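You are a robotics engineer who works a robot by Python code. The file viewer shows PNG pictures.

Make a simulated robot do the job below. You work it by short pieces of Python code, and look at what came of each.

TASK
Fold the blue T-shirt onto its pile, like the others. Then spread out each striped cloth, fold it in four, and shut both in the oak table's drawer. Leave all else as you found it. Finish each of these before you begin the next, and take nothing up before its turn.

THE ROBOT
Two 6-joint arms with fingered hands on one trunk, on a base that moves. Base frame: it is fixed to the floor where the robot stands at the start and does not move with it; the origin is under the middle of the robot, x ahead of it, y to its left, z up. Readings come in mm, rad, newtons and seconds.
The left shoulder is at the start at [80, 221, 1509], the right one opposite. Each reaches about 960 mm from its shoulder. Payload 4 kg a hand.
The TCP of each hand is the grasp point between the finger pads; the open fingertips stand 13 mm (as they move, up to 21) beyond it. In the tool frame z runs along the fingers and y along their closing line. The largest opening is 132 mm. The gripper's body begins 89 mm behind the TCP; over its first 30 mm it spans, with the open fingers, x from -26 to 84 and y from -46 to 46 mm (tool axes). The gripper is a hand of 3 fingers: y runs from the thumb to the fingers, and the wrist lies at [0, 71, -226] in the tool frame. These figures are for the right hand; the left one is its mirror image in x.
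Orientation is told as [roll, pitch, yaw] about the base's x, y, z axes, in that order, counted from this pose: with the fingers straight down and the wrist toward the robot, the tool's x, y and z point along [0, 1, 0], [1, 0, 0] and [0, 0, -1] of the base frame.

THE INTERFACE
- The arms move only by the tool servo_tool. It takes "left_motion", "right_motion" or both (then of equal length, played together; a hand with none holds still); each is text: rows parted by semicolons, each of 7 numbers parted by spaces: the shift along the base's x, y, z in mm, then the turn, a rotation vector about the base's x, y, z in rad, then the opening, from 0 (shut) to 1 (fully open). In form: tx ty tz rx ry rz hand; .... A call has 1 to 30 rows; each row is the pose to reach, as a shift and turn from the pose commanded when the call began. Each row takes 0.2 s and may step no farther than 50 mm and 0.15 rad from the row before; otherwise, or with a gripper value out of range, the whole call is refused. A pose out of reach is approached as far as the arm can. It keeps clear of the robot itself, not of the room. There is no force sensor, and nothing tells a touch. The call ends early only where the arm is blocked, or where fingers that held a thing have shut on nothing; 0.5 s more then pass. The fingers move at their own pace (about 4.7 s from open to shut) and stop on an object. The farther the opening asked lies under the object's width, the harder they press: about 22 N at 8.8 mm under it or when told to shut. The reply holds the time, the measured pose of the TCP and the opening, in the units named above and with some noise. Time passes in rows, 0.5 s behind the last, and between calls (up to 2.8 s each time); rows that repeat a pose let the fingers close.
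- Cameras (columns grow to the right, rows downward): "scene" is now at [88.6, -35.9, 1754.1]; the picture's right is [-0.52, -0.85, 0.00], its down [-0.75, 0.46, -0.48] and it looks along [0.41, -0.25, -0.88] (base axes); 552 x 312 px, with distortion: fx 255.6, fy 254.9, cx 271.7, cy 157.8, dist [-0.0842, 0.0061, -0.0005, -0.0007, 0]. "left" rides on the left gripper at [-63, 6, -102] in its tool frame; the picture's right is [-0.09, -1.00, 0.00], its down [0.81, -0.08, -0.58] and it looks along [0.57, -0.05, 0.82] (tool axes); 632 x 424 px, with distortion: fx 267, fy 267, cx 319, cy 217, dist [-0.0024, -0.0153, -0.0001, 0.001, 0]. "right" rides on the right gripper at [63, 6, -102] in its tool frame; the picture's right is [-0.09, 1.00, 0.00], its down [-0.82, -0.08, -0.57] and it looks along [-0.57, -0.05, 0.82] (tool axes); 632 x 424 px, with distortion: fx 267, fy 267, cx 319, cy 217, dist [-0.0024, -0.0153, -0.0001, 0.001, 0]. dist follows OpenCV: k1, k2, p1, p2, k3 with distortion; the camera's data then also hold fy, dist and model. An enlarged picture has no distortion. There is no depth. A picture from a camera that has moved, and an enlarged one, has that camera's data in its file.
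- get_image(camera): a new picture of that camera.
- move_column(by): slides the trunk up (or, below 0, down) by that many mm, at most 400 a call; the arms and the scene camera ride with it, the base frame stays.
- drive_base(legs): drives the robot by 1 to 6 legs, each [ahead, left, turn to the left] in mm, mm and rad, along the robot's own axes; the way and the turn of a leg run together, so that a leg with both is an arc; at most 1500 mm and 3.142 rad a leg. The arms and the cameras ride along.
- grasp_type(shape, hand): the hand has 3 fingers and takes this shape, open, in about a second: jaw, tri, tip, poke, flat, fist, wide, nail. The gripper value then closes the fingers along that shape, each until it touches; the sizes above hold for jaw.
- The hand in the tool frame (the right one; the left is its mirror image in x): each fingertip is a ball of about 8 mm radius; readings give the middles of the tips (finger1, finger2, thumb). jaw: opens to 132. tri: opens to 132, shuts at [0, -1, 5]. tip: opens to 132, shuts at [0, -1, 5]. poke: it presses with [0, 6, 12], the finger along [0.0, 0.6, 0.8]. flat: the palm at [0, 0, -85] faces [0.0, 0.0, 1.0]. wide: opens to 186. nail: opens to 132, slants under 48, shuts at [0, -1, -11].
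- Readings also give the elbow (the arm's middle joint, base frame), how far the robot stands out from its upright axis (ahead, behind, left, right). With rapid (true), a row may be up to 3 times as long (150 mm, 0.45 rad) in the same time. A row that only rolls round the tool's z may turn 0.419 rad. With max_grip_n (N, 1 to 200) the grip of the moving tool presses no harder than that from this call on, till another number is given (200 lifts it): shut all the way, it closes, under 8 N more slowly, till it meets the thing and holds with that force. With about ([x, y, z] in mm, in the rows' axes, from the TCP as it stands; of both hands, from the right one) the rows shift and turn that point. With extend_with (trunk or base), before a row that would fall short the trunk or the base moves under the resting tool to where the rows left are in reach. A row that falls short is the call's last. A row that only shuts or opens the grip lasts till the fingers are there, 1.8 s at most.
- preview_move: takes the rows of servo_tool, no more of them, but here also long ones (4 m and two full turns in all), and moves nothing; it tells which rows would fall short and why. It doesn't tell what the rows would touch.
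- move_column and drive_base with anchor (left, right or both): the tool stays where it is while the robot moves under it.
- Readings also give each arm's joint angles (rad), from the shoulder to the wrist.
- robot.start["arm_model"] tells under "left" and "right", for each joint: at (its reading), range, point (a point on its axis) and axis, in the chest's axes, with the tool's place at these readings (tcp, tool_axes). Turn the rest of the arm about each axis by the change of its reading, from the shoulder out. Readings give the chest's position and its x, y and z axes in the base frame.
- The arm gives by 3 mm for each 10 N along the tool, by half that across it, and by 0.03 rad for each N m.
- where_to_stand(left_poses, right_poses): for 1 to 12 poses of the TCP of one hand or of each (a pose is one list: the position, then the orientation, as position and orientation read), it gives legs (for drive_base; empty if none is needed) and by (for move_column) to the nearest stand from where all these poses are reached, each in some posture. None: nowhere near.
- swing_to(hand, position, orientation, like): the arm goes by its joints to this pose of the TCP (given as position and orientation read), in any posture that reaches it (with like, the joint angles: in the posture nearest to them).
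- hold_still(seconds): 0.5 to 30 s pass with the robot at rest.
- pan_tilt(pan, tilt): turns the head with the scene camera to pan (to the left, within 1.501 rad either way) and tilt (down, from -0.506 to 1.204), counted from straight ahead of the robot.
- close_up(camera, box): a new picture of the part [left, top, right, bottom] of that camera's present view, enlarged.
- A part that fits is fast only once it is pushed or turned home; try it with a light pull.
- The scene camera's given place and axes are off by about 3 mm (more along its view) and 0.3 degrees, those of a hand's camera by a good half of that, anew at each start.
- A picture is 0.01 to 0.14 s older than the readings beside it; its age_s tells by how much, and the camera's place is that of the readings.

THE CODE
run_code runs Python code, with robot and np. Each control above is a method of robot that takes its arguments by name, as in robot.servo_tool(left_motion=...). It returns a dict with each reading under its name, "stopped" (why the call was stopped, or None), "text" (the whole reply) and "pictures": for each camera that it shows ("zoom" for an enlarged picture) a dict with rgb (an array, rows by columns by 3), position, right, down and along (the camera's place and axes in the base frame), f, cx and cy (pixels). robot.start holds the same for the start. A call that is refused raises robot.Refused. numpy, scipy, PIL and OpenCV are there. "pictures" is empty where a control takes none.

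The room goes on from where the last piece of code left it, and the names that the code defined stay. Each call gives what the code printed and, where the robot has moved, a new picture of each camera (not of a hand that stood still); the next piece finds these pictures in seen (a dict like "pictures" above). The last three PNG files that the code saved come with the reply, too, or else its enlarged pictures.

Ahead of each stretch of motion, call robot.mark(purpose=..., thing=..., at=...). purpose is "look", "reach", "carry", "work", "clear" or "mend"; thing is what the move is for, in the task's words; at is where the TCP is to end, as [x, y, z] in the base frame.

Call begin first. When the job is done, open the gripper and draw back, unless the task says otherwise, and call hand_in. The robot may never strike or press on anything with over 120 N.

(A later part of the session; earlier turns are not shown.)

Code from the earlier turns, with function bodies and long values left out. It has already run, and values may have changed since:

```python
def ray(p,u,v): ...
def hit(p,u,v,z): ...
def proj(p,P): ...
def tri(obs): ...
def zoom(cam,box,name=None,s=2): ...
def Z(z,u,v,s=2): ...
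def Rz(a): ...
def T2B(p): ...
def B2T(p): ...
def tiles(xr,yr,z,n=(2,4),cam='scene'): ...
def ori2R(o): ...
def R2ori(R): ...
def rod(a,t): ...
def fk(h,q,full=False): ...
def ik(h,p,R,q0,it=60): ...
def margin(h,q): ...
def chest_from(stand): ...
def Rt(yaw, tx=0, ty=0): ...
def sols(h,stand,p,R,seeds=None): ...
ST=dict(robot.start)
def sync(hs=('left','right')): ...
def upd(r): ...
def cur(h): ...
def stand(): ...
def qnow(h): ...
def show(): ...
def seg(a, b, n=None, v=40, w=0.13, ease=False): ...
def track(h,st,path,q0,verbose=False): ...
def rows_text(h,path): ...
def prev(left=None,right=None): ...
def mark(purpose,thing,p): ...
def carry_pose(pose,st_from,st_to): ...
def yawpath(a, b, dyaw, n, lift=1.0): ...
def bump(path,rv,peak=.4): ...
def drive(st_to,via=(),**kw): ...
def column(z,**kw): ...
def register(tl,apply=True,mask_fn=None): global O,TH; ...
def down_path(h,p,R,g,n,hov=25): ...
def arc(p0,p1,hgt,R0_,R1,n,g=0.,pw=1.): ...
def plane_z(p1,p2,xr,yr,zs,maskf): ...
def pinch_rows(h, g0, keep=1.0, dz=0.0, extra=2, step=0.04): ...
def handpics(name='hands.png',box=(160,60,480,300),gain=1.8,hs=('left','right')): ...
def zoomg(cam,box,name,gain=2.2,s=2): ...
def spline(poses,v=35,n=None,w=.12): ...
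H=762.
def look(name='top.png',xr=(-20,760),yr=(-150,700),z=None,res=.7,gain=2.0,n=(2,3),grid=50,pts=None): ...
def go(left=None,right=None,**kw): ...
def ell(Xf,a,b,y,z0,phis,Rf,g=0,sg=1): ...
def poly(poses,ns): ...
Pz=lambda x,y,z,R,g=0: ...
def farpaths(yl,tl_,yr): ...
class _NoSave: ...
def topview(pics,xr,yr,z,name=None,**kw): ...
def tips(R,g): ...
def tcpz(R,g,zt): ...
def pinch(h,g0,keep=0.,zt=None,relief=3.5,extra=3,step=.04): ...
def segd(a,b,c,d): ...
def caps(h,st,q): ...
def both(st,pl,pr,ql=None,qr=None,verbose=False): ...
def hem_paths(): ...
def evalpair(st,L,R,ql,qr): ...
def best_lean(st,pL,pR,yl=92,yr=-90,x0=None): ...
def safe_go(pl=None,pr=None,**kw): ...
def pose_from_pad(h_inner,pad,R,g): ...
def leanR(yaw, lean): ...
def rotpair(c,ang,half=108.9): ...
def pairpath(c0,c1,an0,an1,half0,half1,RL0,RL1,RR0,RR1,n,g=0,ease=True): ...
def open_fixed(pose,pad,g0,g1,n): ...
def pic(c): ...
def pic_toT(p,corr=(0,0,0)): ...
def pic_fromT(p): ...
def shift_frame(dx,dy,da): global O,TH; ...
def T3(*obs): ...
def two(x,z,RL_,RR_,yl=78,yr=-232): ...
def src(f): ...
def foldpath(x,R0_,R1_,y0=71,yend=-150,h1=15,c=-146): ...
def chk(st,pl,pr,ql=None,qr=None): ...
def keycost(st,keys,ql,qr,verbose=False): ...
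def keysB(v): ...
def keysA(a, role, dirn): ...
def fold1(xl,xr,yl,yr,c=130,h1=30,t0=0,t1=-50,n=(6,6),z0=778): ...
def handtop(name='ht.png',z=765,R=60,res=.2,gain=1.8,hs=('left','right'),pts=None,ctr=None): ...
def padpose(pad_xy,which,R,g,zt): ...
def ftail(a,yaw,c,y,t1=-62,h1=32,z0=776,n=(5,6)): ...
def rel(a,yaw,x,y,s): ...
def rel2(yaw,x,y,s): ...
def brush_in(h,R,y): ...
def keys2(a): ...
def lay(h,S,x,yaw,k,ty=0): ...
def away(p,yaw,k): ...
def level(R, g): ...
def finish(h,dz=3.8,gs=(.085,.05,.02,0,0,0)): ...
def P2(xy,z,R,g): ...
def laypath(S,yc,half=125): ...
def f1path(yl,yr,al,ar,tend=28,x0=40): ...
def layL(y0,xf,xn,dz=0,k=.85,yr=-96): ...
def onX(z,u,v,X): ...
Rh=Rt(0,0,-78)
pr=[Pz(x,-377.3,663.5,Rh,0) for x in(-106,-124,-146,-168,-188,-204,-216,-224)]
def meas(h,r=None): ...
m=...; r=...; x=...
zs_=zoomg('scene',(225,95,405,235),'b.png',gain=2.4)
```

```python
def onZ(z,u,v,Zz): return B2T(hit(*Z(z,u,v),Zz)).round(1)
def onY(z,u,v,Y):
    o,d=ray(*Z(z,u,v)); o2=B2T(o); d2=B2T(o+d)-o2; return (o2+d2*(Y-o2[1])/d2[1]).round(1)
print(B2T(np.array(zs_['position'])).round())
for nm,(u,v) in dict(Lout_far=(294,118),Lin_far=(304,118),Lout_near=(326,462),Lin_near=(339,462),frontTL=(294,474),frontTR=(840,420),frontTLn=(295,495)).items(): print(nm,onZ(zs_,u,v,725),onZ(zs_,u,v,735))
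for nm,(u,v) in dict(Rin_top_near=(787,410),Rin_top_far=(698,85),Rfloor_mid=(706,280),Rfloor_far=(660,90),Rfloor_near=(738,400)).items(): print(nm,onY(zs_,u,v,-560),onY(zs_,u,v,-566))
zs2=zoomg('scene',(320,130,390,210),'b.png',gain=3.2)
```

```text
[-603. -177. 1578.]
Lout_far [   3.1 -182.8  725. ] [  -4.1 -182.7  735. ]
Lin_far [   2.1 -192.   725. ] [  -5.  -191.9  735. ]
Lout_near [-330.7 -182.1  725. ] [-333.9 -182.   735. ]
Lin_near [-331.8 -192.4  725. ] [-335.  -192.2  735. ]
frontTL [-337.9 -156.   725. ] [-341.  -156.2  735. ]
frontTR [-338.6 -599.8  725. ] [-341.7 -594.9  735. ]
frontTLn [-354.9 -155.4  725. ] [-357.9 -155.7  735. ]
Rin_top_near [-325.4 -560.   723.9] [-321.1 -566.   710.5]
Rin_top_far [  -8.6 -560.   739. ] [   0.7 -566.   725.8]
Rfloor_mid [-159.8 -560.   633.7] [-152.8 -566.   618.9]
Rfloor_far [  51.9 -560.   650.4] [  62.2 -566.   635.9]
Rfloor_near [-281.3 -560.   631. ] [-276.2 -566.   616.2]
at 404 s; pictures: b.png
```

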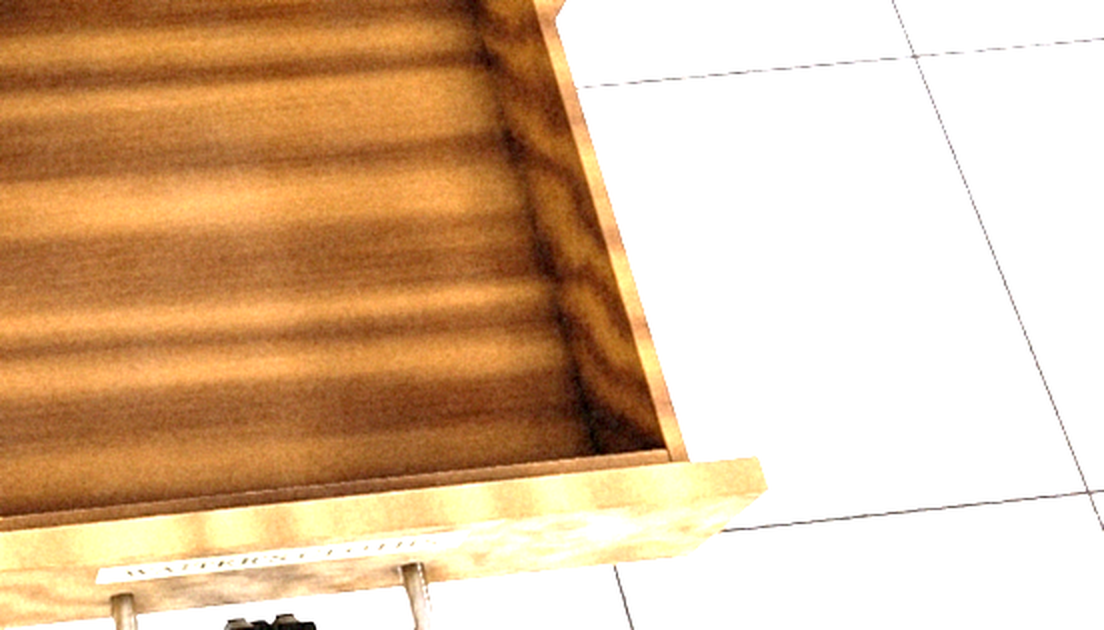

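```python
b=cur('right')
rel=[Pz(-382,-377,663.5,Rh,.08),Pz(-380,-377,663.5,Rh,.15),Pz(-381,-377,664,Rh,.2),Pz(-392,-377,668,Rt(0,0,-73),.23),Pz(-408,-377,676,Rt(0,0,-66),.23),Pz(-420,-375,696,Rt(-3,0,-59),.23)]
up=spline([rel[-1],Pz(-420,-355,750,Rt(-25,0,-42),.23),Pz(-385,-300,785,Rt(-62,0,-16),.23),Pz(-350,-250,780,Rt(-90),.23)],n=14)
both(stand(),[cur('left')]*20,rel+up,qnow('left'),qnow('right')); prev(None,rel+up)
qL0=np.array([0,.2,1.4,.7,-1.4,1.5]); qR0=np.array([-.4,-.1,1.7,.6,-1.3,1.9])
ZF=645
def layD(y0,sg,far,dz=0,xf=-107,sp=165,k=.75,tmax=30):
    PR_=[(0,190,0),(0,170,14),(2,158,22),(12,151,24),(28,146,25),(46,143,25),(64,140,25),(82,135,26),(99,126,27),(114,113,28),(131,95,29),(148,76,30),(165,57,30),(180,41,30),(190,31,30)]
    out={}
    for h in('left','right'):
        isfar=h==far; x=xf if isfar else xf-sp; yaw=(90 if isfar else 96)*(1 if h=='left' else -1)
        out[h]=[Pz(x,y0+sg*dy,ZF+dz+z,Rt(yaw,-sg*t*tmax/30*(1 if isfar else k),0)) for dy,z,t in PR_]
    return out['left'],out['right']
for st in[(-605,-420,0,1373),(-605,-380,0,1373),(-560,-400,0,1373),(-605,-400,0,1420)]:
    print('first',st); both(st,*layD(-505,1,'left'),qL0,qR0)
for st in[(-605,-330,0,1390),(-605,-370,0,1390)]:
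    print('second right far',st); both(st,*layD(-245,-1,'right',15),qR0*0+np.array([-.4,-.1,1.7,.6,-1.3,1.9]),qL0)
for st in[(-560,-430,0,1350),(-560,-500,0,1350)]:
    print('second left far',st); both(st,*layD(-245,-1,'left',15,k=1.),qL0,qR0)
```

```text
left err 0.0 margin [1.78 1.34 1.02 2.07 0.26 1.38] |q6|min 1.74 dq 0.0 elbow z 974 elbow |y| behind None
   right err 0.0 margin [1.45 0.32 0.28 2.11 0.29 1.09] |q6|min 0.36 dq 0.24 elbow z 964 elbow |y| behind 237
   clear 194 at 19 of 20
every row is in reach
right fingertips at the last pose, as now bent (base frame): [[275.0, -151.0, 775.0], [252.0, -143.0, 775.0], [265.0, -143.0, 777.0]]
first (-605, -420, 0, 1373)
   left err 0.0 margin [1.35 1.28 0.82 1.64 0.47 0.89] |q6|min 1.28 dq 0.27 elbow z 1006 elbow |y| behind None
   right err 0.0 margin [0.92 0.83 0.4  2.21 0.45 0.43] |q6|min 1.11 dq 0.21 elbow z 997 elbow |y| behind None
   clear 22 at 14 of 15
first (-605, -380, 0, 1373)
   left err 0.0 margin [1.29 1.29 0.83 1.62 0.55 0.85] |q6|min 1.2 dq 0.27 elbow z 1007 elbow |y| behind None
   right err 0.0 margin [0.98 0.81 0.39 2.18 0.36 0.49] |q6|min 1.14 dq 0.21 elbow z 997 elbow |y| behind None
   clear 30 at 0 of 15
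first (-560, -400, 0, 1373)
   left err 0.0 margin [1.27 1.16 0.95 1.63 0.48 0.81] |q6|min 1.22 dq 0.27 elbow z 999 elbow |y| behind None
   right err 0.0 margin [0.85 0.69 0.31 2.2  0.46 0.36] |q6|min 1.13 dq 0.22 elbow z 997 elbow |y| behind 248
   clear 27 at 14 of 15
first (-605, -400, 0, 1420)
   left err 0.0 margin [1.32 1.32 0.23 1.6  0.59 0.95] |q6|min 1.17 dq 0.29 elbow z 1057 elbow |y| behind None
   right err 0.0 margin [0.95 0.8  0.52 2.19 0.52 0.49] |q6|min 0.97 dq 0.21 elbow z 1044 elbow |y| behind None
   clear 30 at 0 of 15
second right far (-605, -330, 0, 1390)
   left err 0.0 margin [0.91 0.83 0.41 2.22 0.46 0.43] |q6|min 1.1 dq 0.21 elbow z 1013 elbow |y| behind None
   right err 0.0 margin [1.36 1.28 0.8  1.64 0.47 0.9 ] |q6|min 1.28 dq 0.27 elbow z 1023 elbow |y| behind None
   clear 21 at 14 of 15
second right far (-605, -370, 0, 1390)
   left err 0.0 margin [0.97 0.81 0.39 2.18 0.37 0.49] |q6|min 1.13 dq 0.21 elbow z 1013 elbow |y| behind None
   right err 0.0 margin [1.29 1.29 0.82 1.61 0.55 0.86] |q6|min 1.2 dq 0.27 elbow z 1025 elbow |y| behind None
   clear 30 at 0 of 15
second left far (-560, -430, 0, 1350)
   left err 0.0 margin [1.23 1.17 0.62 2.11 0.07 0.82] |q6|min 1.36 dq 0.28 elbow z 976 elbow |y| behind None
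   right err 0.0 margin [0.84 0.75 0.6  1.56 0.68 0.28] |q6|min 0.86 dq 0.28 elbow z 974 elbow |y| behind None
   clear -23 at 0 of 15
second left far (-560, -500, 0, 1350)
   left err 19.0 margin [1.36 1.15 0.64 2.09 0.   0.94] |q6|min 1.41 dq 0.28 elbow z 975 elbow |y| behind None
   right err 0.0 margin [0.76 0.82 0.71 1.52 0.74 0.21] |q6|min 0.77 dq 0.28 elbow z 974 elbow |y| behind None
   clear -52 at 0 of 15
at 404 s; pictures: scene
```

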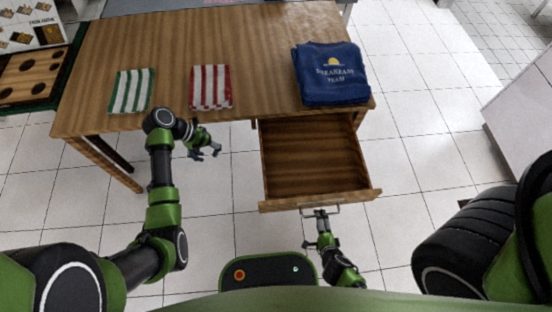

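```python
mark('clear',"oak table's drawer",(-350,-250,780))
r=safe_go(None,rel+up); print(r['stopped']); show()
zs_=zoomg('scene',(225,95,405,235),'b.png',gain=2.0)
mark('reach','green striped cloth',(262,405,780))
column(1465)
r=drive((-252,312,0)); print(r['stopped']); show()
tl=tiles((-50,760),(-700,720),H,(3,4)); register(tl,False)
look(xr=(0,400),yr=(150,550),res=.5,gain=1.8); handpics(box=(60,0,580,424),gain=1.9)
```

```text
None
left meas [-167.9   -0.3  774.4] cmd [-167.4   -0.4  775. ] z [ 0.   -0.08 -1.  ] yaw 90 w 31.1 q [ 0.09  0.18  1.56  0.8  -1.75  1.63] tips [[-12.0, 23.1, 4.7], [11.6, 22.4, 5.1], [0.2, -23.9, 3.9]]
right meas [-350.1 -249.3  778.7] cmd [-350. -250.  780.] z [-0. -0. -1.] yaw -90 w 30.7 q [-0.26 -0.27  2.07  0.67 -1.59  1.92] tips [[11.7, 23.2, 4.9], [-12.3, 22.7, 5.0], [0.1, -23.7, 4.0]]
stand [-696.8  -169.83   -0.   1335.1 ] t 408.4
legs [[444.2, 482.689, 0.004]]
None
left meas [267.8 488.6 903.8] cmd [267.8 488.6 903.8] z [ 0.01 -0.09 -1.  ] yaw 90 w 31.1 q [ 0.09  0.18  1.56  0.8  -1.75  1.63] tips [[-12.0, 23.1, 4.7], [11.6, 22.4, 5.1], [0.2, -23.9, 3.9]]
right meas [ 87.1 238.2 908.6] cmd [ 87.1 238.2 908.6] z [-0. -0. -1.] yaw -90 w 30.7 q [-0.26 -0.27  2.07  0.67 -1.59  1.91] tips [[11.7, 23.2, 4.9], [-12.3, 22.7, 5.0], [0.1, -23.7, 4.0]]
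stand [-259.97  316.45    0.   1464.5 ] t 414.6
reg [-2.7766, -0.6492, -0.0033] 162 67 44 med [np.float64(0.0), np.float64(-5.7), np.float64(0.8)] 0.67
at 415 s; pictures: scene, right, left, b.png, top.png, hands.png
```

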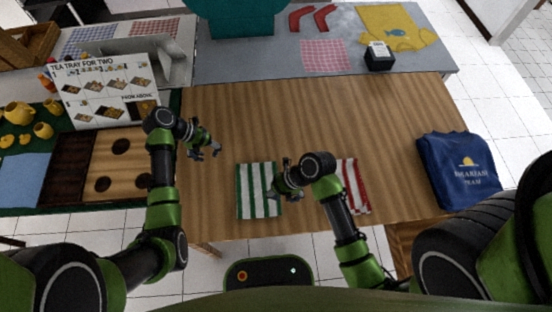

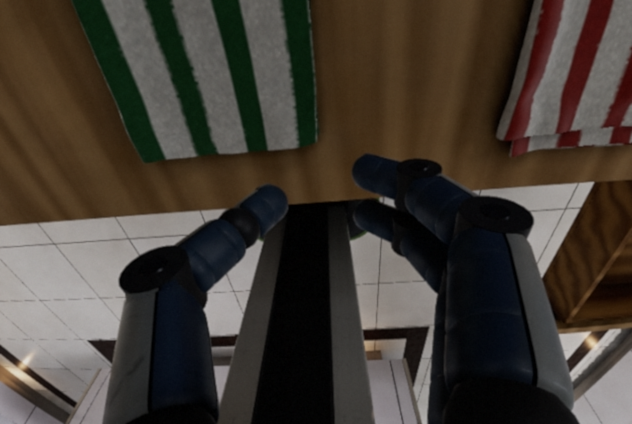

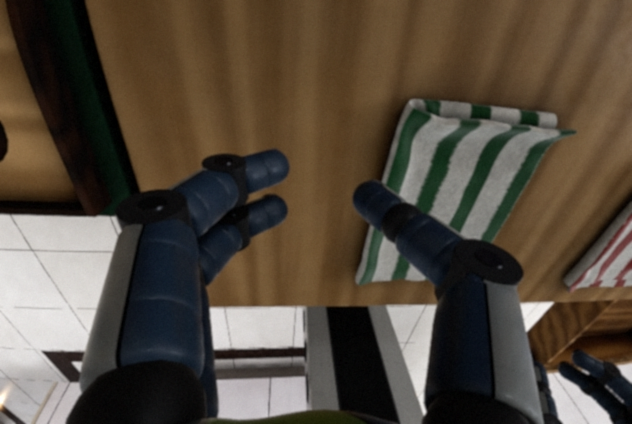

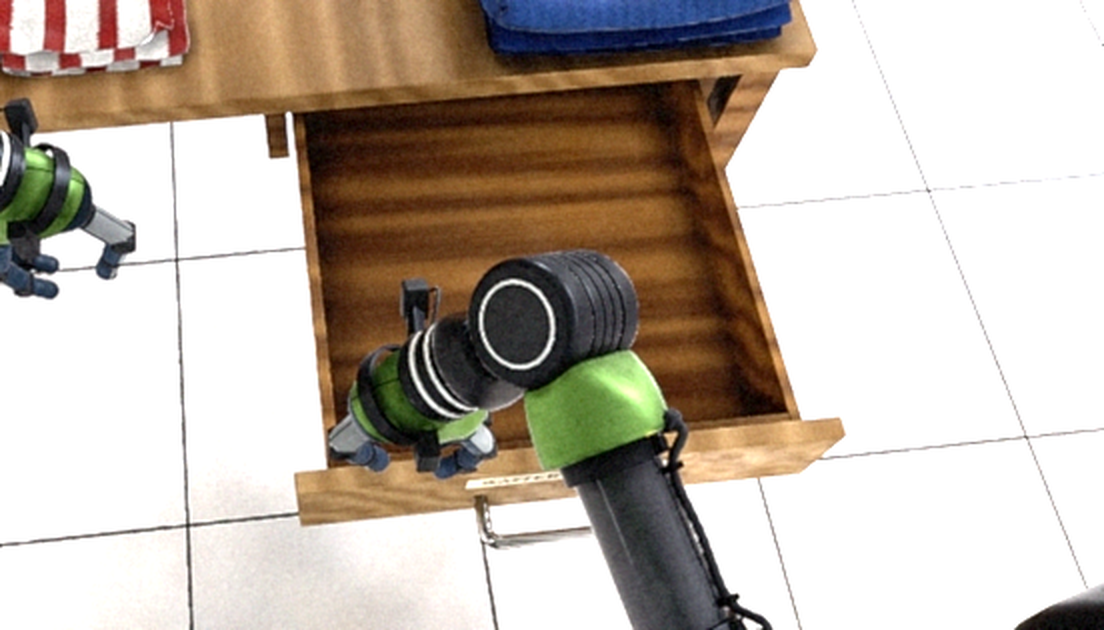

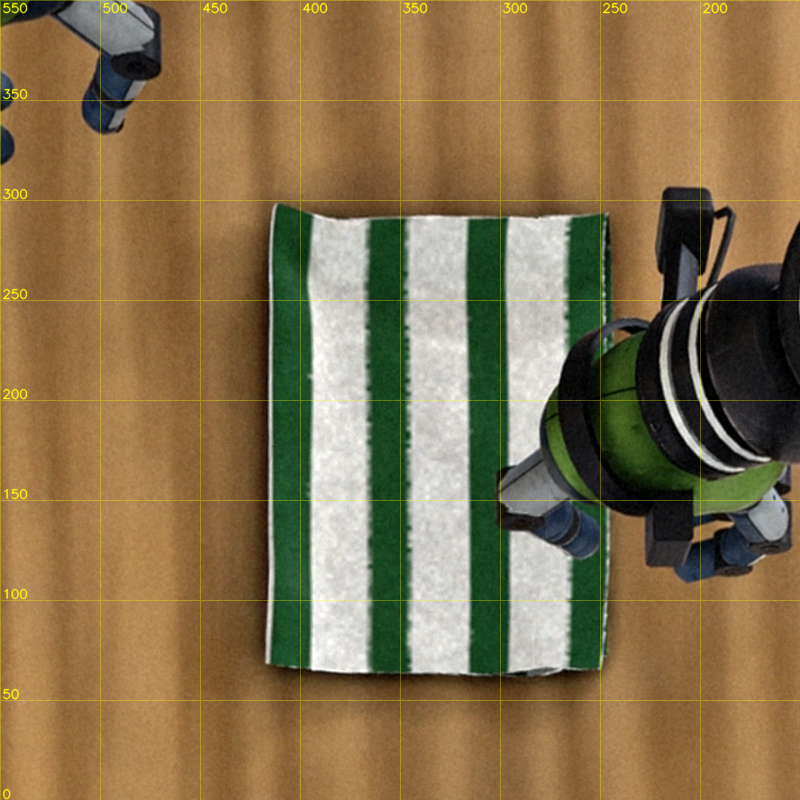

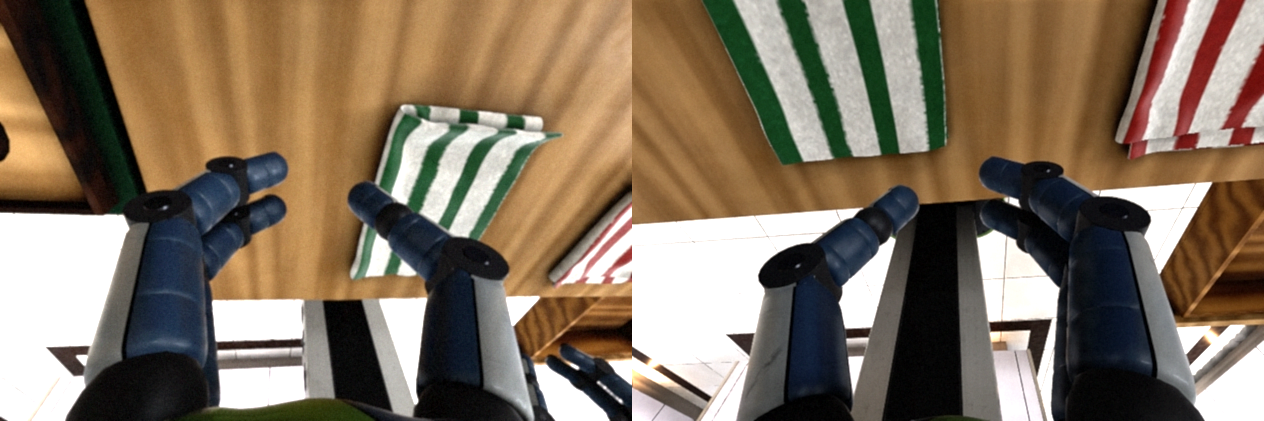

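```python
zl_=zoomg('left',(320,80,590,300),'a.png',gain=2.0)
zr_=zoomg('right',(40,0,340,200),'b.png',gain=2.0)
zs_=zoomg('scene',(215,150,325,228),'c.png',gain=1.7)
```

```text
at 415 s; pictures: a.png, b.png, c.png
```

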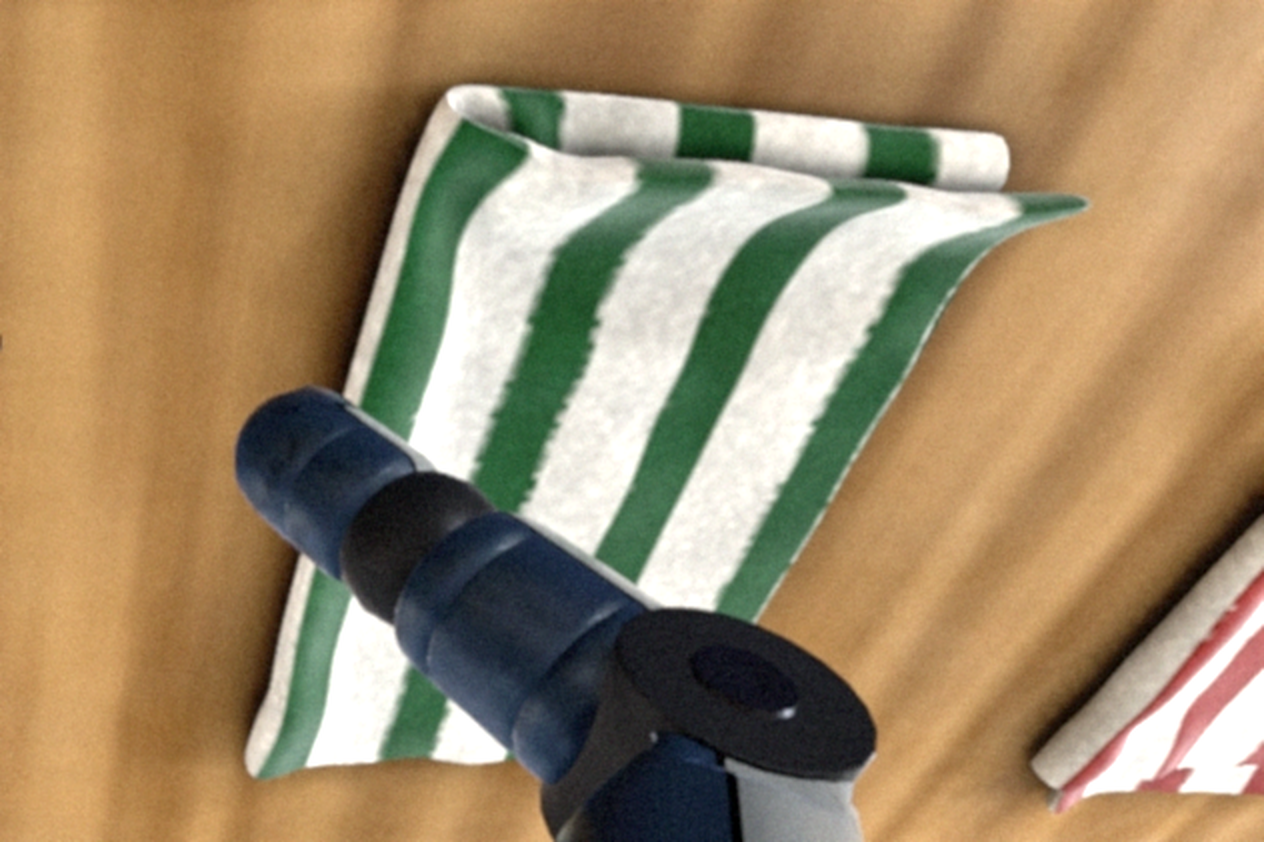

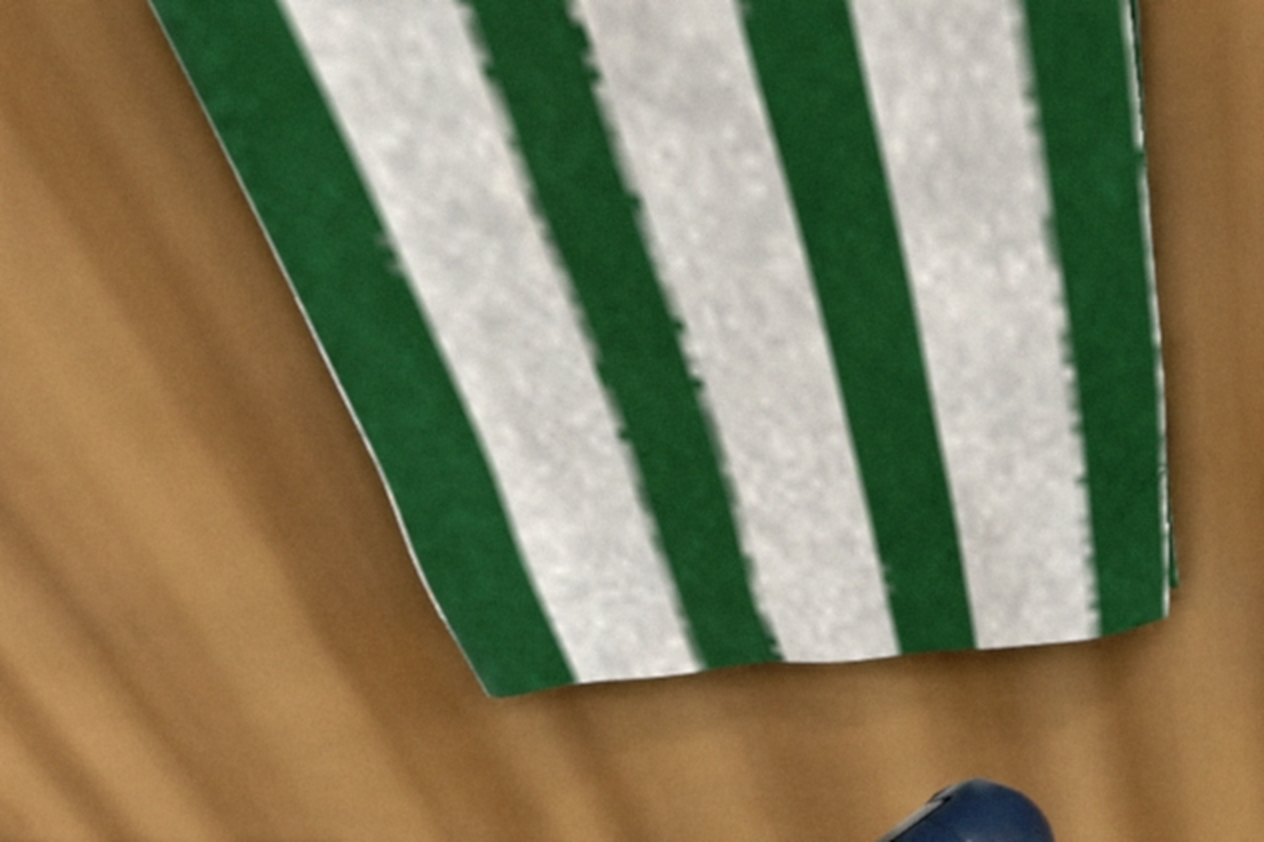

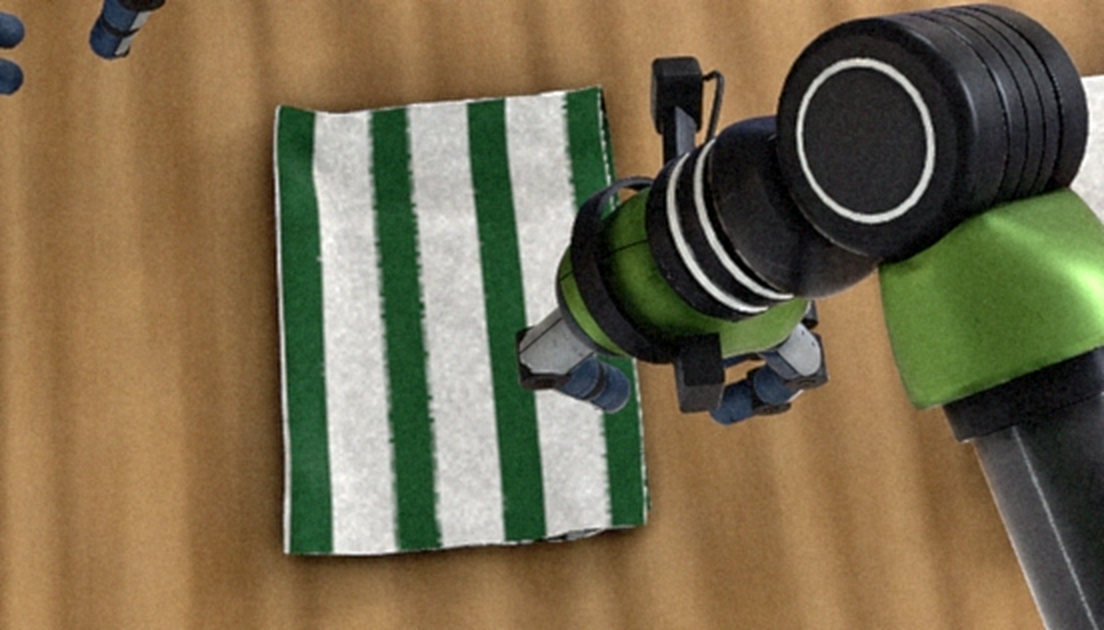

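```python
print('near spine',T3(Z(zl_,257,778),Z(zr_,492,695)),'g4 inner',T3(Z(zl_,305,767),Z(zr_,577,683)),'g5 L',T3(Z(zl_,381,761),Z(zr_,706,671)),'mark',T3(Z(zl_,413,425),Z(zr_,385,245)))
print('far spine',T3(Z(zl_,462,120),Z(zs_,280,106)),'far g4 in',T3(Z(zl_,525,140),Z(zs_,314,111)),'far g5',T3(Z(zl_,638,162),Z(zs_,370,110)))
for (u,v) in((447,93),(405,185),(345,385),(297,560),(247,755)): print([onZ(zl_,u,v,z).tolist() for z in(766,772)])
```

```text
near spine (array([ 63.4, 405.5, 777.1]), array([0.8, 0.8])) g4 inner (array([ 63. , 386.9, 772.1]), array([1., 1.])) g5 L (array([ 61.7, 356.7, 767.9]), array([0.9, 0.9])) mark (array([172.6, 384.2, 756.1]), array([22.7, 22.7]))
far spine (array([286.7, 407.4, 791.9]), array([2., 2.])) far g4 in (array([283.4, 390.9, 789.7]), array([1.9, 1.9])) far g5 (array([281. , 363.3, 790. ]), array([1.7, 1.7]))
[[288.4, 399.3, 766.0], [289.4, 401.9, 772.0]]
[[266.9, 403.5, 766.0], [268.5, 406.0, 772.0]]
[[212.3, 405.6, 766.0], [215.3, 408.1, 772.0]]
[[151.9, 406.6, 766.0], [156.3, 409.0, 772.0]]
[[63.8, 406.6, 766.0], [70.5, 409.0, 772.0]]
at 415 s; pictures: none, as the robot has not moved
```

```python
def scoop_pose(h,x,yin,zin,g,lean):
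    R=Rt(90 if h=='left' else -90,lean,0)
    return pose_from_pad('thumb' if h=='left' else 'fingers',(x,yin,zin),R,g)
g0=.24; XS={'left':257,'right':94}; YI={'left':376,'right':376.5}; LE={'left':-3.5,'right':-5.5}
P0={h:scoop_pose(h,XS[h],YI[h],774.5,g0,LE[h]) for h in XS}
for h in XS: print(h,(P0[h][0]+tips(P0[h][1],g0)).round(1).tolist())
a,b=cur('left'),cur('right')
def up_(p,dz,dy=0): return (p[0]+[0,dy,dz],p[1],p[2])
pl=spline([a,up_(P0['left'],75,25),up_(P0['left'],28)],n=8); pr=spline([b,up_(P0['right'],85,-50),up_(P0['right'],28)],n=8)
both(stand(),pl+[P0['left']],pr+[P0['right']],qnow('left'),qnow('right'))
r=safe_go(pl,pr)
if r: print(r['stopped']); show(); handtop(R=70,res=.24,gain=1.9,z=772)
```

```text
left [[245.0, 424.5, 770.8], [269.0, 424.5, 770.8], [257.0, 376.0, 774.5]]
right [[106.0, 376.5, 774.5], [82.0, 376.5, 774.5], [94.0, 425.0, 770.5]]
   left err 0.0 margin [1.74 1.31 1.02 2.08 0.3  1.36] |q6|min 1.34 dq 0.12 elbow z 1100 elbow |y| behind None
   right err 0.0 margin [1.12 0.91 0.53 2.23 0.47 0.8 ] |q6|min 1.06 dq 0.1 elbow z 1088 elbow |y| behind None
   clear 26 at 8 of 9
None
left meas [256.5 401.  805.1] cmd [257.  401.  805.1] z [ 0.   -0.06 -1.  ] yaw 90 w 32.6 q [-0.12  0.18  1.28  0.76 -1.41  1.58] tips [[-11.0, 23.4, 5.0], [12.0, 24.2, 5.4], [-0.1, -24.0, 4.8]]
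right meas [ 93.4 400.3 804.8] cmd [ 94.  400.7 805. ] z [ 0.   -0.09 -1.  ] yaw -90 w 32.2 q [-0.75 -0.01  1.54  0.47 -1.13  2.2 ] tips [[12.0, 23.8, 5.3], [-12.1, 24.0, 5.1], [-0.2, -25.8, 3.5]]
stand [-260.27  316.12    0.   1464.6 ] t 416.8
at 417 s; pictures: scene, right, left, ht.png
```

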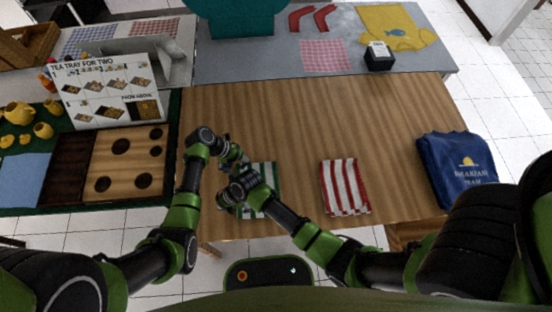

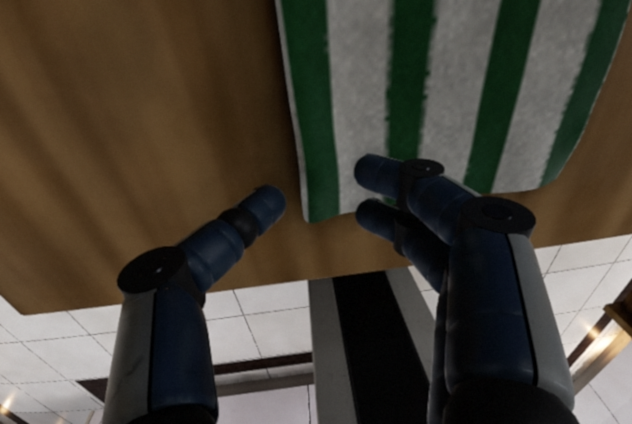

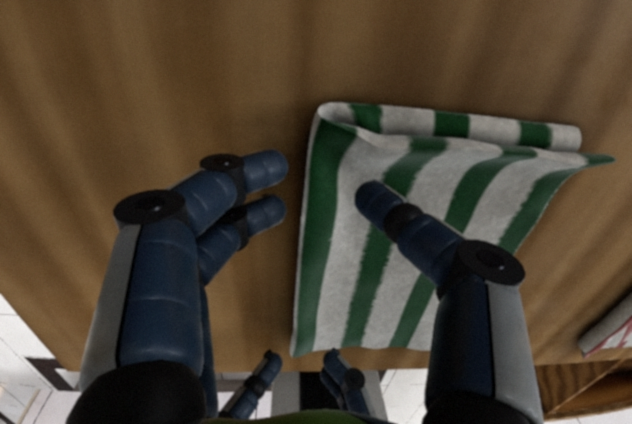

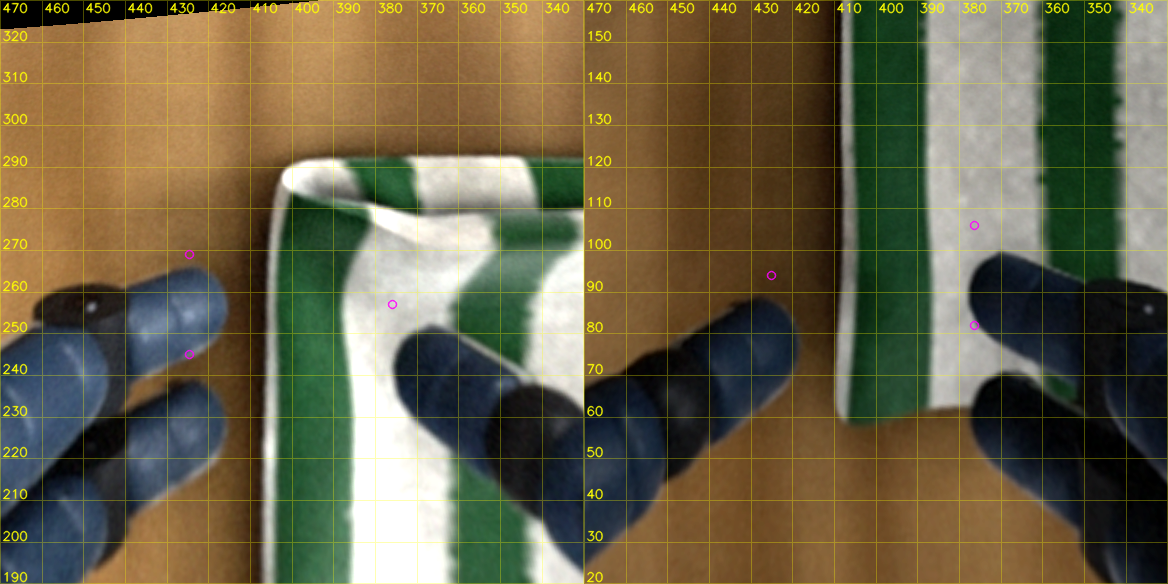

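```python
YI={'left':375,'right':376.5}
def scoop(h,yin,x,le,zin=774.5):
    dn=[up_(scoop_pose(h,x,yin,zin,g0,le),dz) for dz in(18,9,3,0)]
    cl=[scoop_pose(h,x,yin,zin+dz,g,le*f+l) for g,f,l,dz in[(.2,1,-.5,0),(.165,.7,0,0),(.135,.2,0,0),(.11,0,3,0.3),(.09,0,6,.8)]]
    return dn,cl
SL=scoop('left',YI['left'],XS['left'],LE['left']); SR=scoop('right',YI['right'],XS['right'],LE['right'])
for S_ in(SL,SR): print([np.round((p+tips(R,g))[[0,2]][:,1:],1).tolist() for p,R,g in S_[1]])
both(stand(),SL[0]+SL[1],SR[0]+SR[1],qnow('left'),qnow('right'))
r=safe_go(SL[0],SR[0]); show()
r=safe_go(SL[1],SR[1],max_grip_n=18); print(r['stopped']); show()
handpics(box=(200,90,440,270),gain=2.2)
```

```text
[[[418.2, 770.8], [375.0, 774.5]], [[413.7, 772.1], [375.0, 774.5]], [[409.8, 773.4], [375.0, 774.5]], [[406.5, 775.8], [375.0, 774.8]], [[403.8, 777.6], [375.0, 775.3]]]
[[[376.5, 774.5], [419.7, 770.7]], [[376.5, 774.5], [415.2, 772.6]], [[376.5, 774.5], [411.3, 774.5]], [[376.5, 774.8], [407.9, 777.1]], [[376.5, 775.3], [405.1, 779.0]]]
   left err 0.0 margin [1.64 1.35 1.11 2.07 0.63 1.34] |q6|min 1.3 dq 0.07 elbow z 1105 elbow |y| behind None
   right err 0.0 margin [1.12 1.07 1.07 2.11 0.9  0.82] |q6|min 1.02 dq 0.09 elbow z 1088 elbow |y| behind None
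   clear 26 at 3 of 9
left meas [256.8 399.8 777.4] cmd [257.  400.  777.1] z [ 0.   -0.06 -1.  ] yaw 90 w 32.6 q [-0.12  0.21  1.16  0.78 -1.34  1.52] tips [[-11.0, 23.4, 5.0], [12.0, 24.2, 5.4], [-0.1, -24.0, 4.8]]
right meas [ 93.6 400.5 777.7] cmd [ 94.  400.7 777. ] z [ 0.   -0.09 -1.  ] yaw -90 w 32.2 q [-0.75  0.01  1.44  0.5  -1.06  2.16] tips [[12.0, 23.8, 5.3], [-12.1, 24.0, 5.1], [-0.2, -25.8, 3.5]]
stand [-260.27  316.12    0.   1464.6 ] t 418.0
None
left meas [257.  389.1 782.2] cmd [257.  389.4 780.9] z [ 0.01  0.1  -0.99] yaw 90 w 11.5 q [-0.23  0.22  1.2   0.6  -1.31  1.66] tips [[-12.2, 9.2, 2.6], [12.6, 9.1, 3.1], [-0.5, -9.3, 1.4]]
right meas [ 93.4 389.4 781.9] cmd [ 94.  389.9 781.5] z [-0.    0.1  -0.99] yaw -90 w 11.5 q [-0.63 -0.08  1.5   0.75 -1.02  1.93] tips [[12.3, 10.8, 4.3], [-12.1, 10.7, 3.8], [-0.3, -8.4, 1.4]]
stand [-260.73  315.62    0.   1464.6 ] t 419.5
at 420 s; pictures: scene, right, left, hands.png
```

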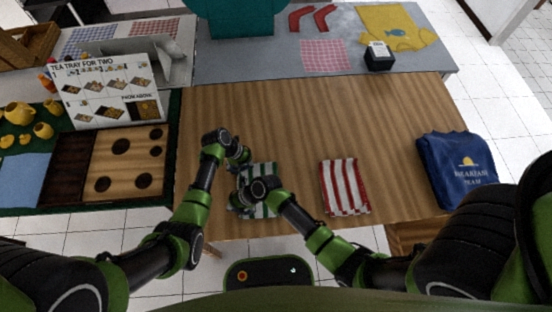

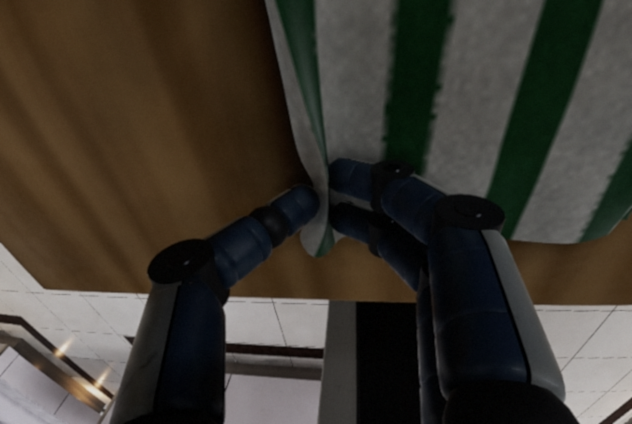

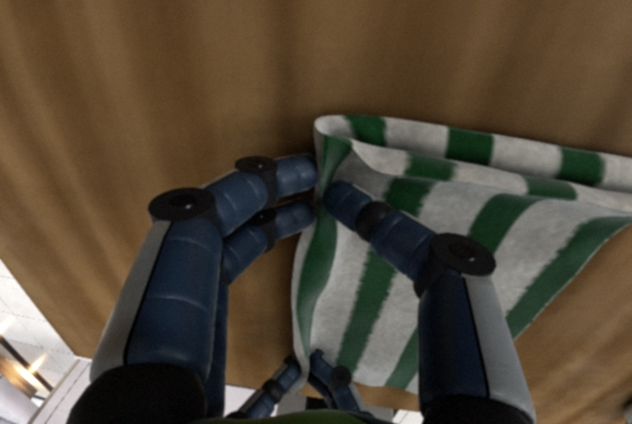

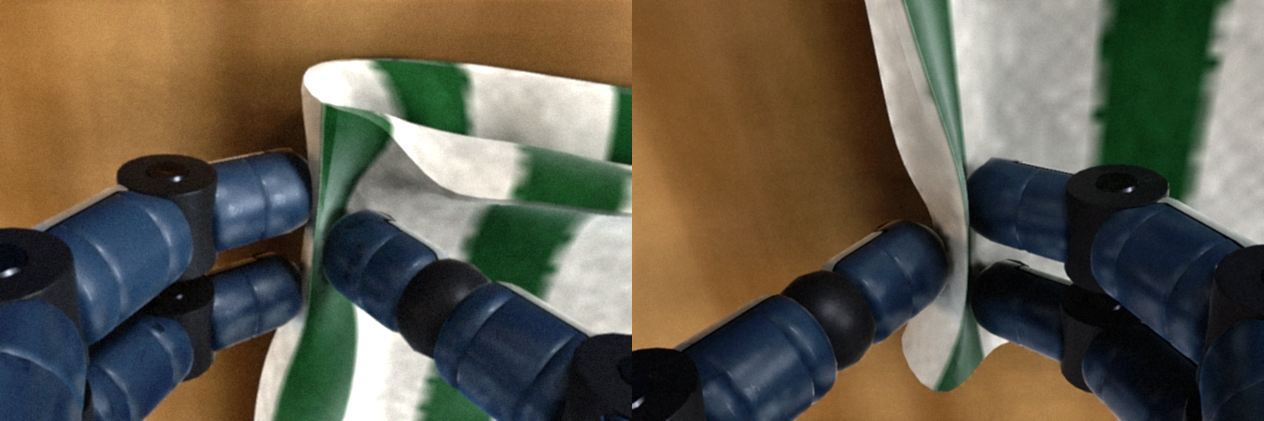

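```python
r=go(finish('left',2,(.06,.03,0,0,0)),finish('right',2,(.06,.03,0,0,0)),max_grip_n=18); print(r['stopped']); show()
mark('carry','green striped cloth',(-107,-317,676))
a,b=cur('left'),cur('right')
pl=spline([a,Pz(255,365,815,Rt(90,0)),Pz(246,262,920,Rt(90,-5)),Pz(240,215,975,Rt(90,-8))],n=9)
pr=spline([b,Pz(92,365,815,Rt(-91,0)),Pz(83,262,920,Rt(-94,-4)),Pz(77,215,975,Rt(-96,-6))],n=9)
both(stand(),pl,pr,qnow('left'),qnow('right'))
r=safe_go(pl,pr); 
if r: print(r['stopped']); show()
handpics(box=(160,30,480,400),gain=2.2)
zg=zoomg('scene',(240,150,340,250),'b.png',gain=1.8)
```

```text
None
left meas [256.6 389.3 783.5] cmd [257.  389.4 782.9] z [ 0.    0.1  -0.99] yaw 90 w 9.2 q [-0.23  0.21  1.2   0.6  -1.31  1.67] tips [[-12.0, 6.7, 3.7], [12.8, 9.2, 3.3], [-0.5, -9.3, 1.4]]
right meas [ 93.1 389.6 783.4] cmd [ 94.  389.9 783.5] z [-0.    0.1  -0.99] yaw -90 w 9.6 q [-0.63 -0.08  1.51  0.74 -1.02  1.93] tips [[12.3, 10.8, 4.3], [-12.2, 10.6, 4.2], [-0.3, -8.4, 1.4]]
stand [-260.41  315.64    0.   1464.6 ] t 420.8
   left err 0.0 margin [1.38 1.35 0.96 2.14 0.55 0.87] |q6|min 1.35 dq 0.07 elbow z 1105 elbow |y| behind None
   right err 0.0 margin [1.24 0.88 0.28 2.22 0.28 0.88] |q6|min 1.11 dq 0.1 elbow z 1088 elbow |y| behind None
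   clear 27 at 0 of 9
None
left meas [239.9 213.8 975.4] cmd [240. 215. 975.] z [-0.   -0.14 -0.99] yaw 90 w 9.2 q [-0.48  0.28  1.62  0.72 -1.46  2.14] tips [[-12.0, 6.7, 3.7], [11.7, 8.6, 3.1], [-0.5, -9.3, 1.4]]
right meas [ 76.  214.7 974.6] cmd [ 77. 215. 975.] z [ 0.   -0.1  -0.99] yaw -96 w 9.6 q [-0.28 -0.28  2.29  0.55 -1.73  2.13] tips [[12.3, 10.1, 3.8], [-11.7, 11.2, 5.1], [0.2, -8.0, 2.5]]
stand [-260.63  314.8     0.   1464.6 ] t 423.9
at 424 s; pictures: scene, right, left, hands.png, b.png
```

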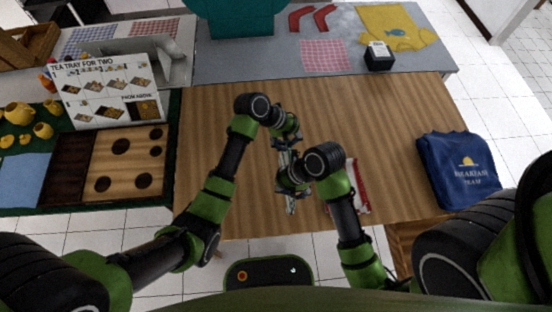

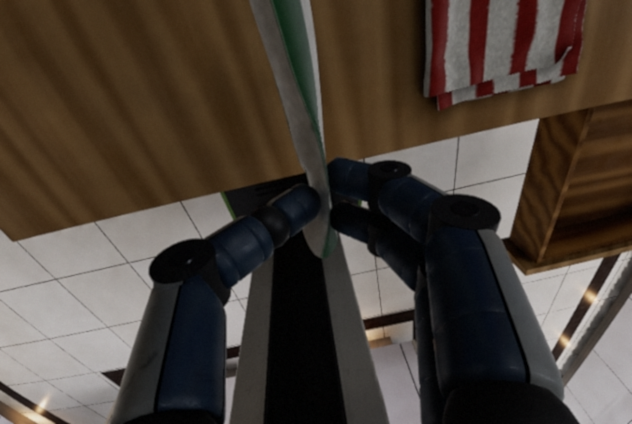

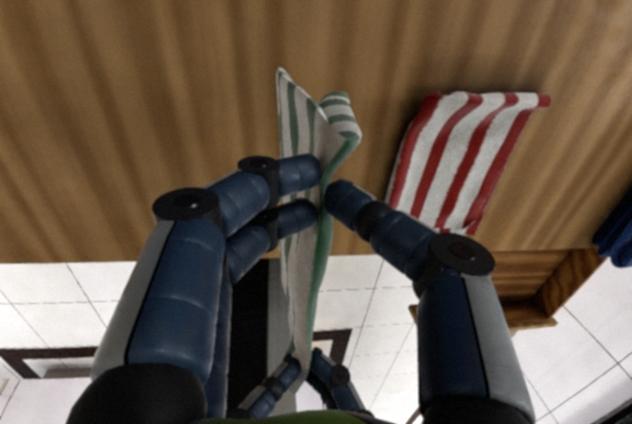

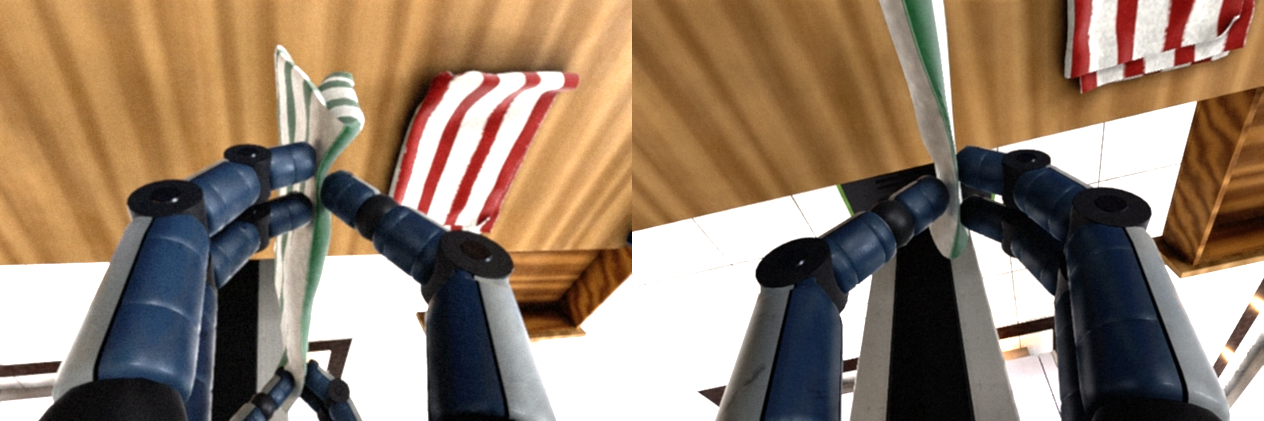

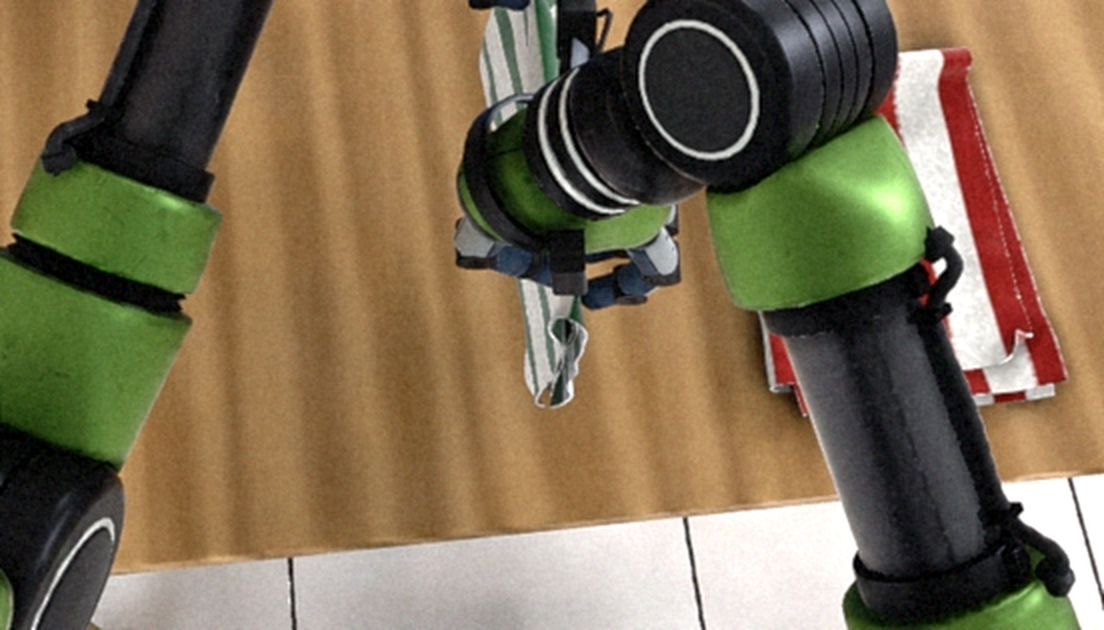

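```python
print(stand()); print(cur('left')); print(cur('right'))
for h in ('left','right'): print(meas(h))
```

```text
(np.float64(-260.62574729349416), np.float64(314.804108398138), np.float64(0.0022741635102378477), np.float64(1464.6))
(array([240., 215., 975.]), array([[-1.  ,  0.  , -0.  ],
       [ 0.  ,  0.99, -0.14],
       [-0.  , -0.14, -0.99]]), 0)
(array([ 77., 215., 975.]), array([[ 0.99, -0.1 , -0.  ],
       [-0.1 , -0.99, -0.1 ],
       [ 0.01,  0.1 , -0.99]]), 0)
(array([981.1,  75.7, 975.4]), array([[-0.93,  0.36, -0.05],
       [ 0.36,  0.92, -0.13],
       [ 0.  , -0.14, -0.99]]))
(array([828.4, 135.3, 974.6]), array([[ 0.89, -0.46, -0.04],
       [-0.46, -0.88, -0.1 ],
       [ 0.01,  0.1 , -0.99]]))
at 424 s; pictures: none, as the robot has not moved
```

```python
from PIL import Image
r=robot.get_image(camera='scene')
im=r['pictures']['scene']['rgb']
Image.fromarray(np.clip(im.astype(float)*1.8,0,255).astype('uint8')).resize((1104,624),Image.LANCZOS).save('s.png')
handpics(box=(0,0,632,424))
```

```text
at 426 s; pictures: s.png, hands.png
```

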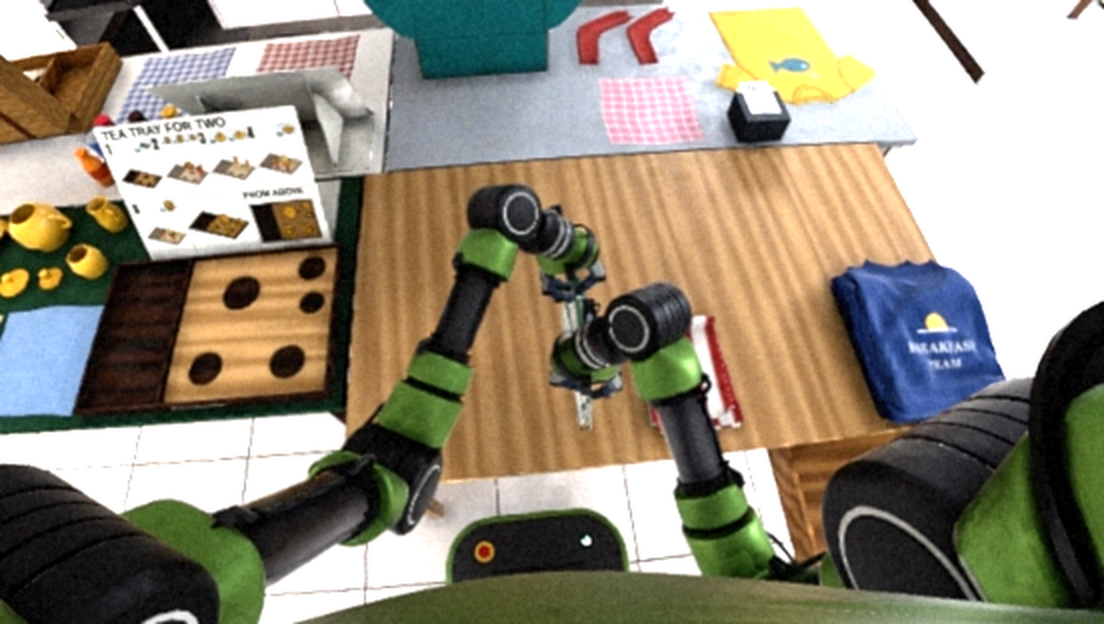

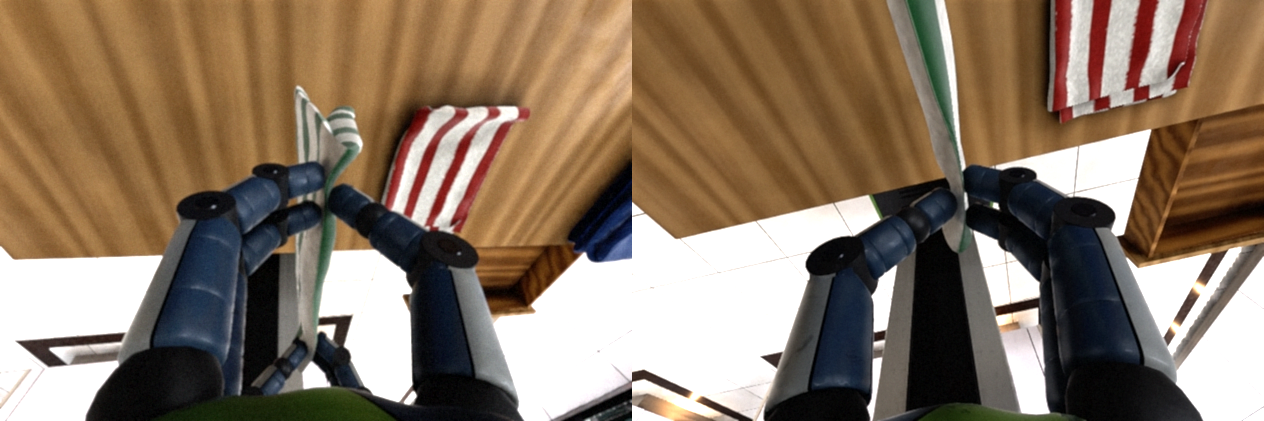

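```python
mark('carry','folded green striped cloth',(-107,-500,975))
r=drive((-607,-400,0))
print(r['stopped']); show()
tl=tiles((-50,760),(-700,720),H,(3,4)); register(tl,False)
```

```text
legs [[-347.187, -714.41, -0.002]]
None
left meas [-108.5 -498.3  975.1] cmd [-108.5 -498.3  975.1] z [-0.   -0.14 -0.99] yaw 90 w 9.2 q [-0.48  0.28  1.62  0.72 -1.46  2.14] tips [[-12.0, 6.7, 3.7], [11.7, 8.6, 3.1], [-0.5, -9.3, 1.4]]
right meas [-272.6 -496.8  974.5] cmd [-272.6 -496.8  974.5] z [-0.   -0.1  -0.99] yaw -96 w 9.6 q [-0.28 -0.27  2.29  0.55 -1.73  2.13] tips [[12.3, 10.1, 3.8], [-11.7, 11.2, 5.1], [0.2, -8.0, 2.5]]
stand [-608.4  -394.26   -0.   1464.5 ] t 430.8
reg [1.5074, -6.7145, -0.008] 151 57 52 med [np.float64(-0.0), np.float64(5.8), np.float64(-2.0)] 0.65
at 431 s; pictures: scene, right, left, 984_zoom.png, 985_zoom.png, 986_zoom.png
```

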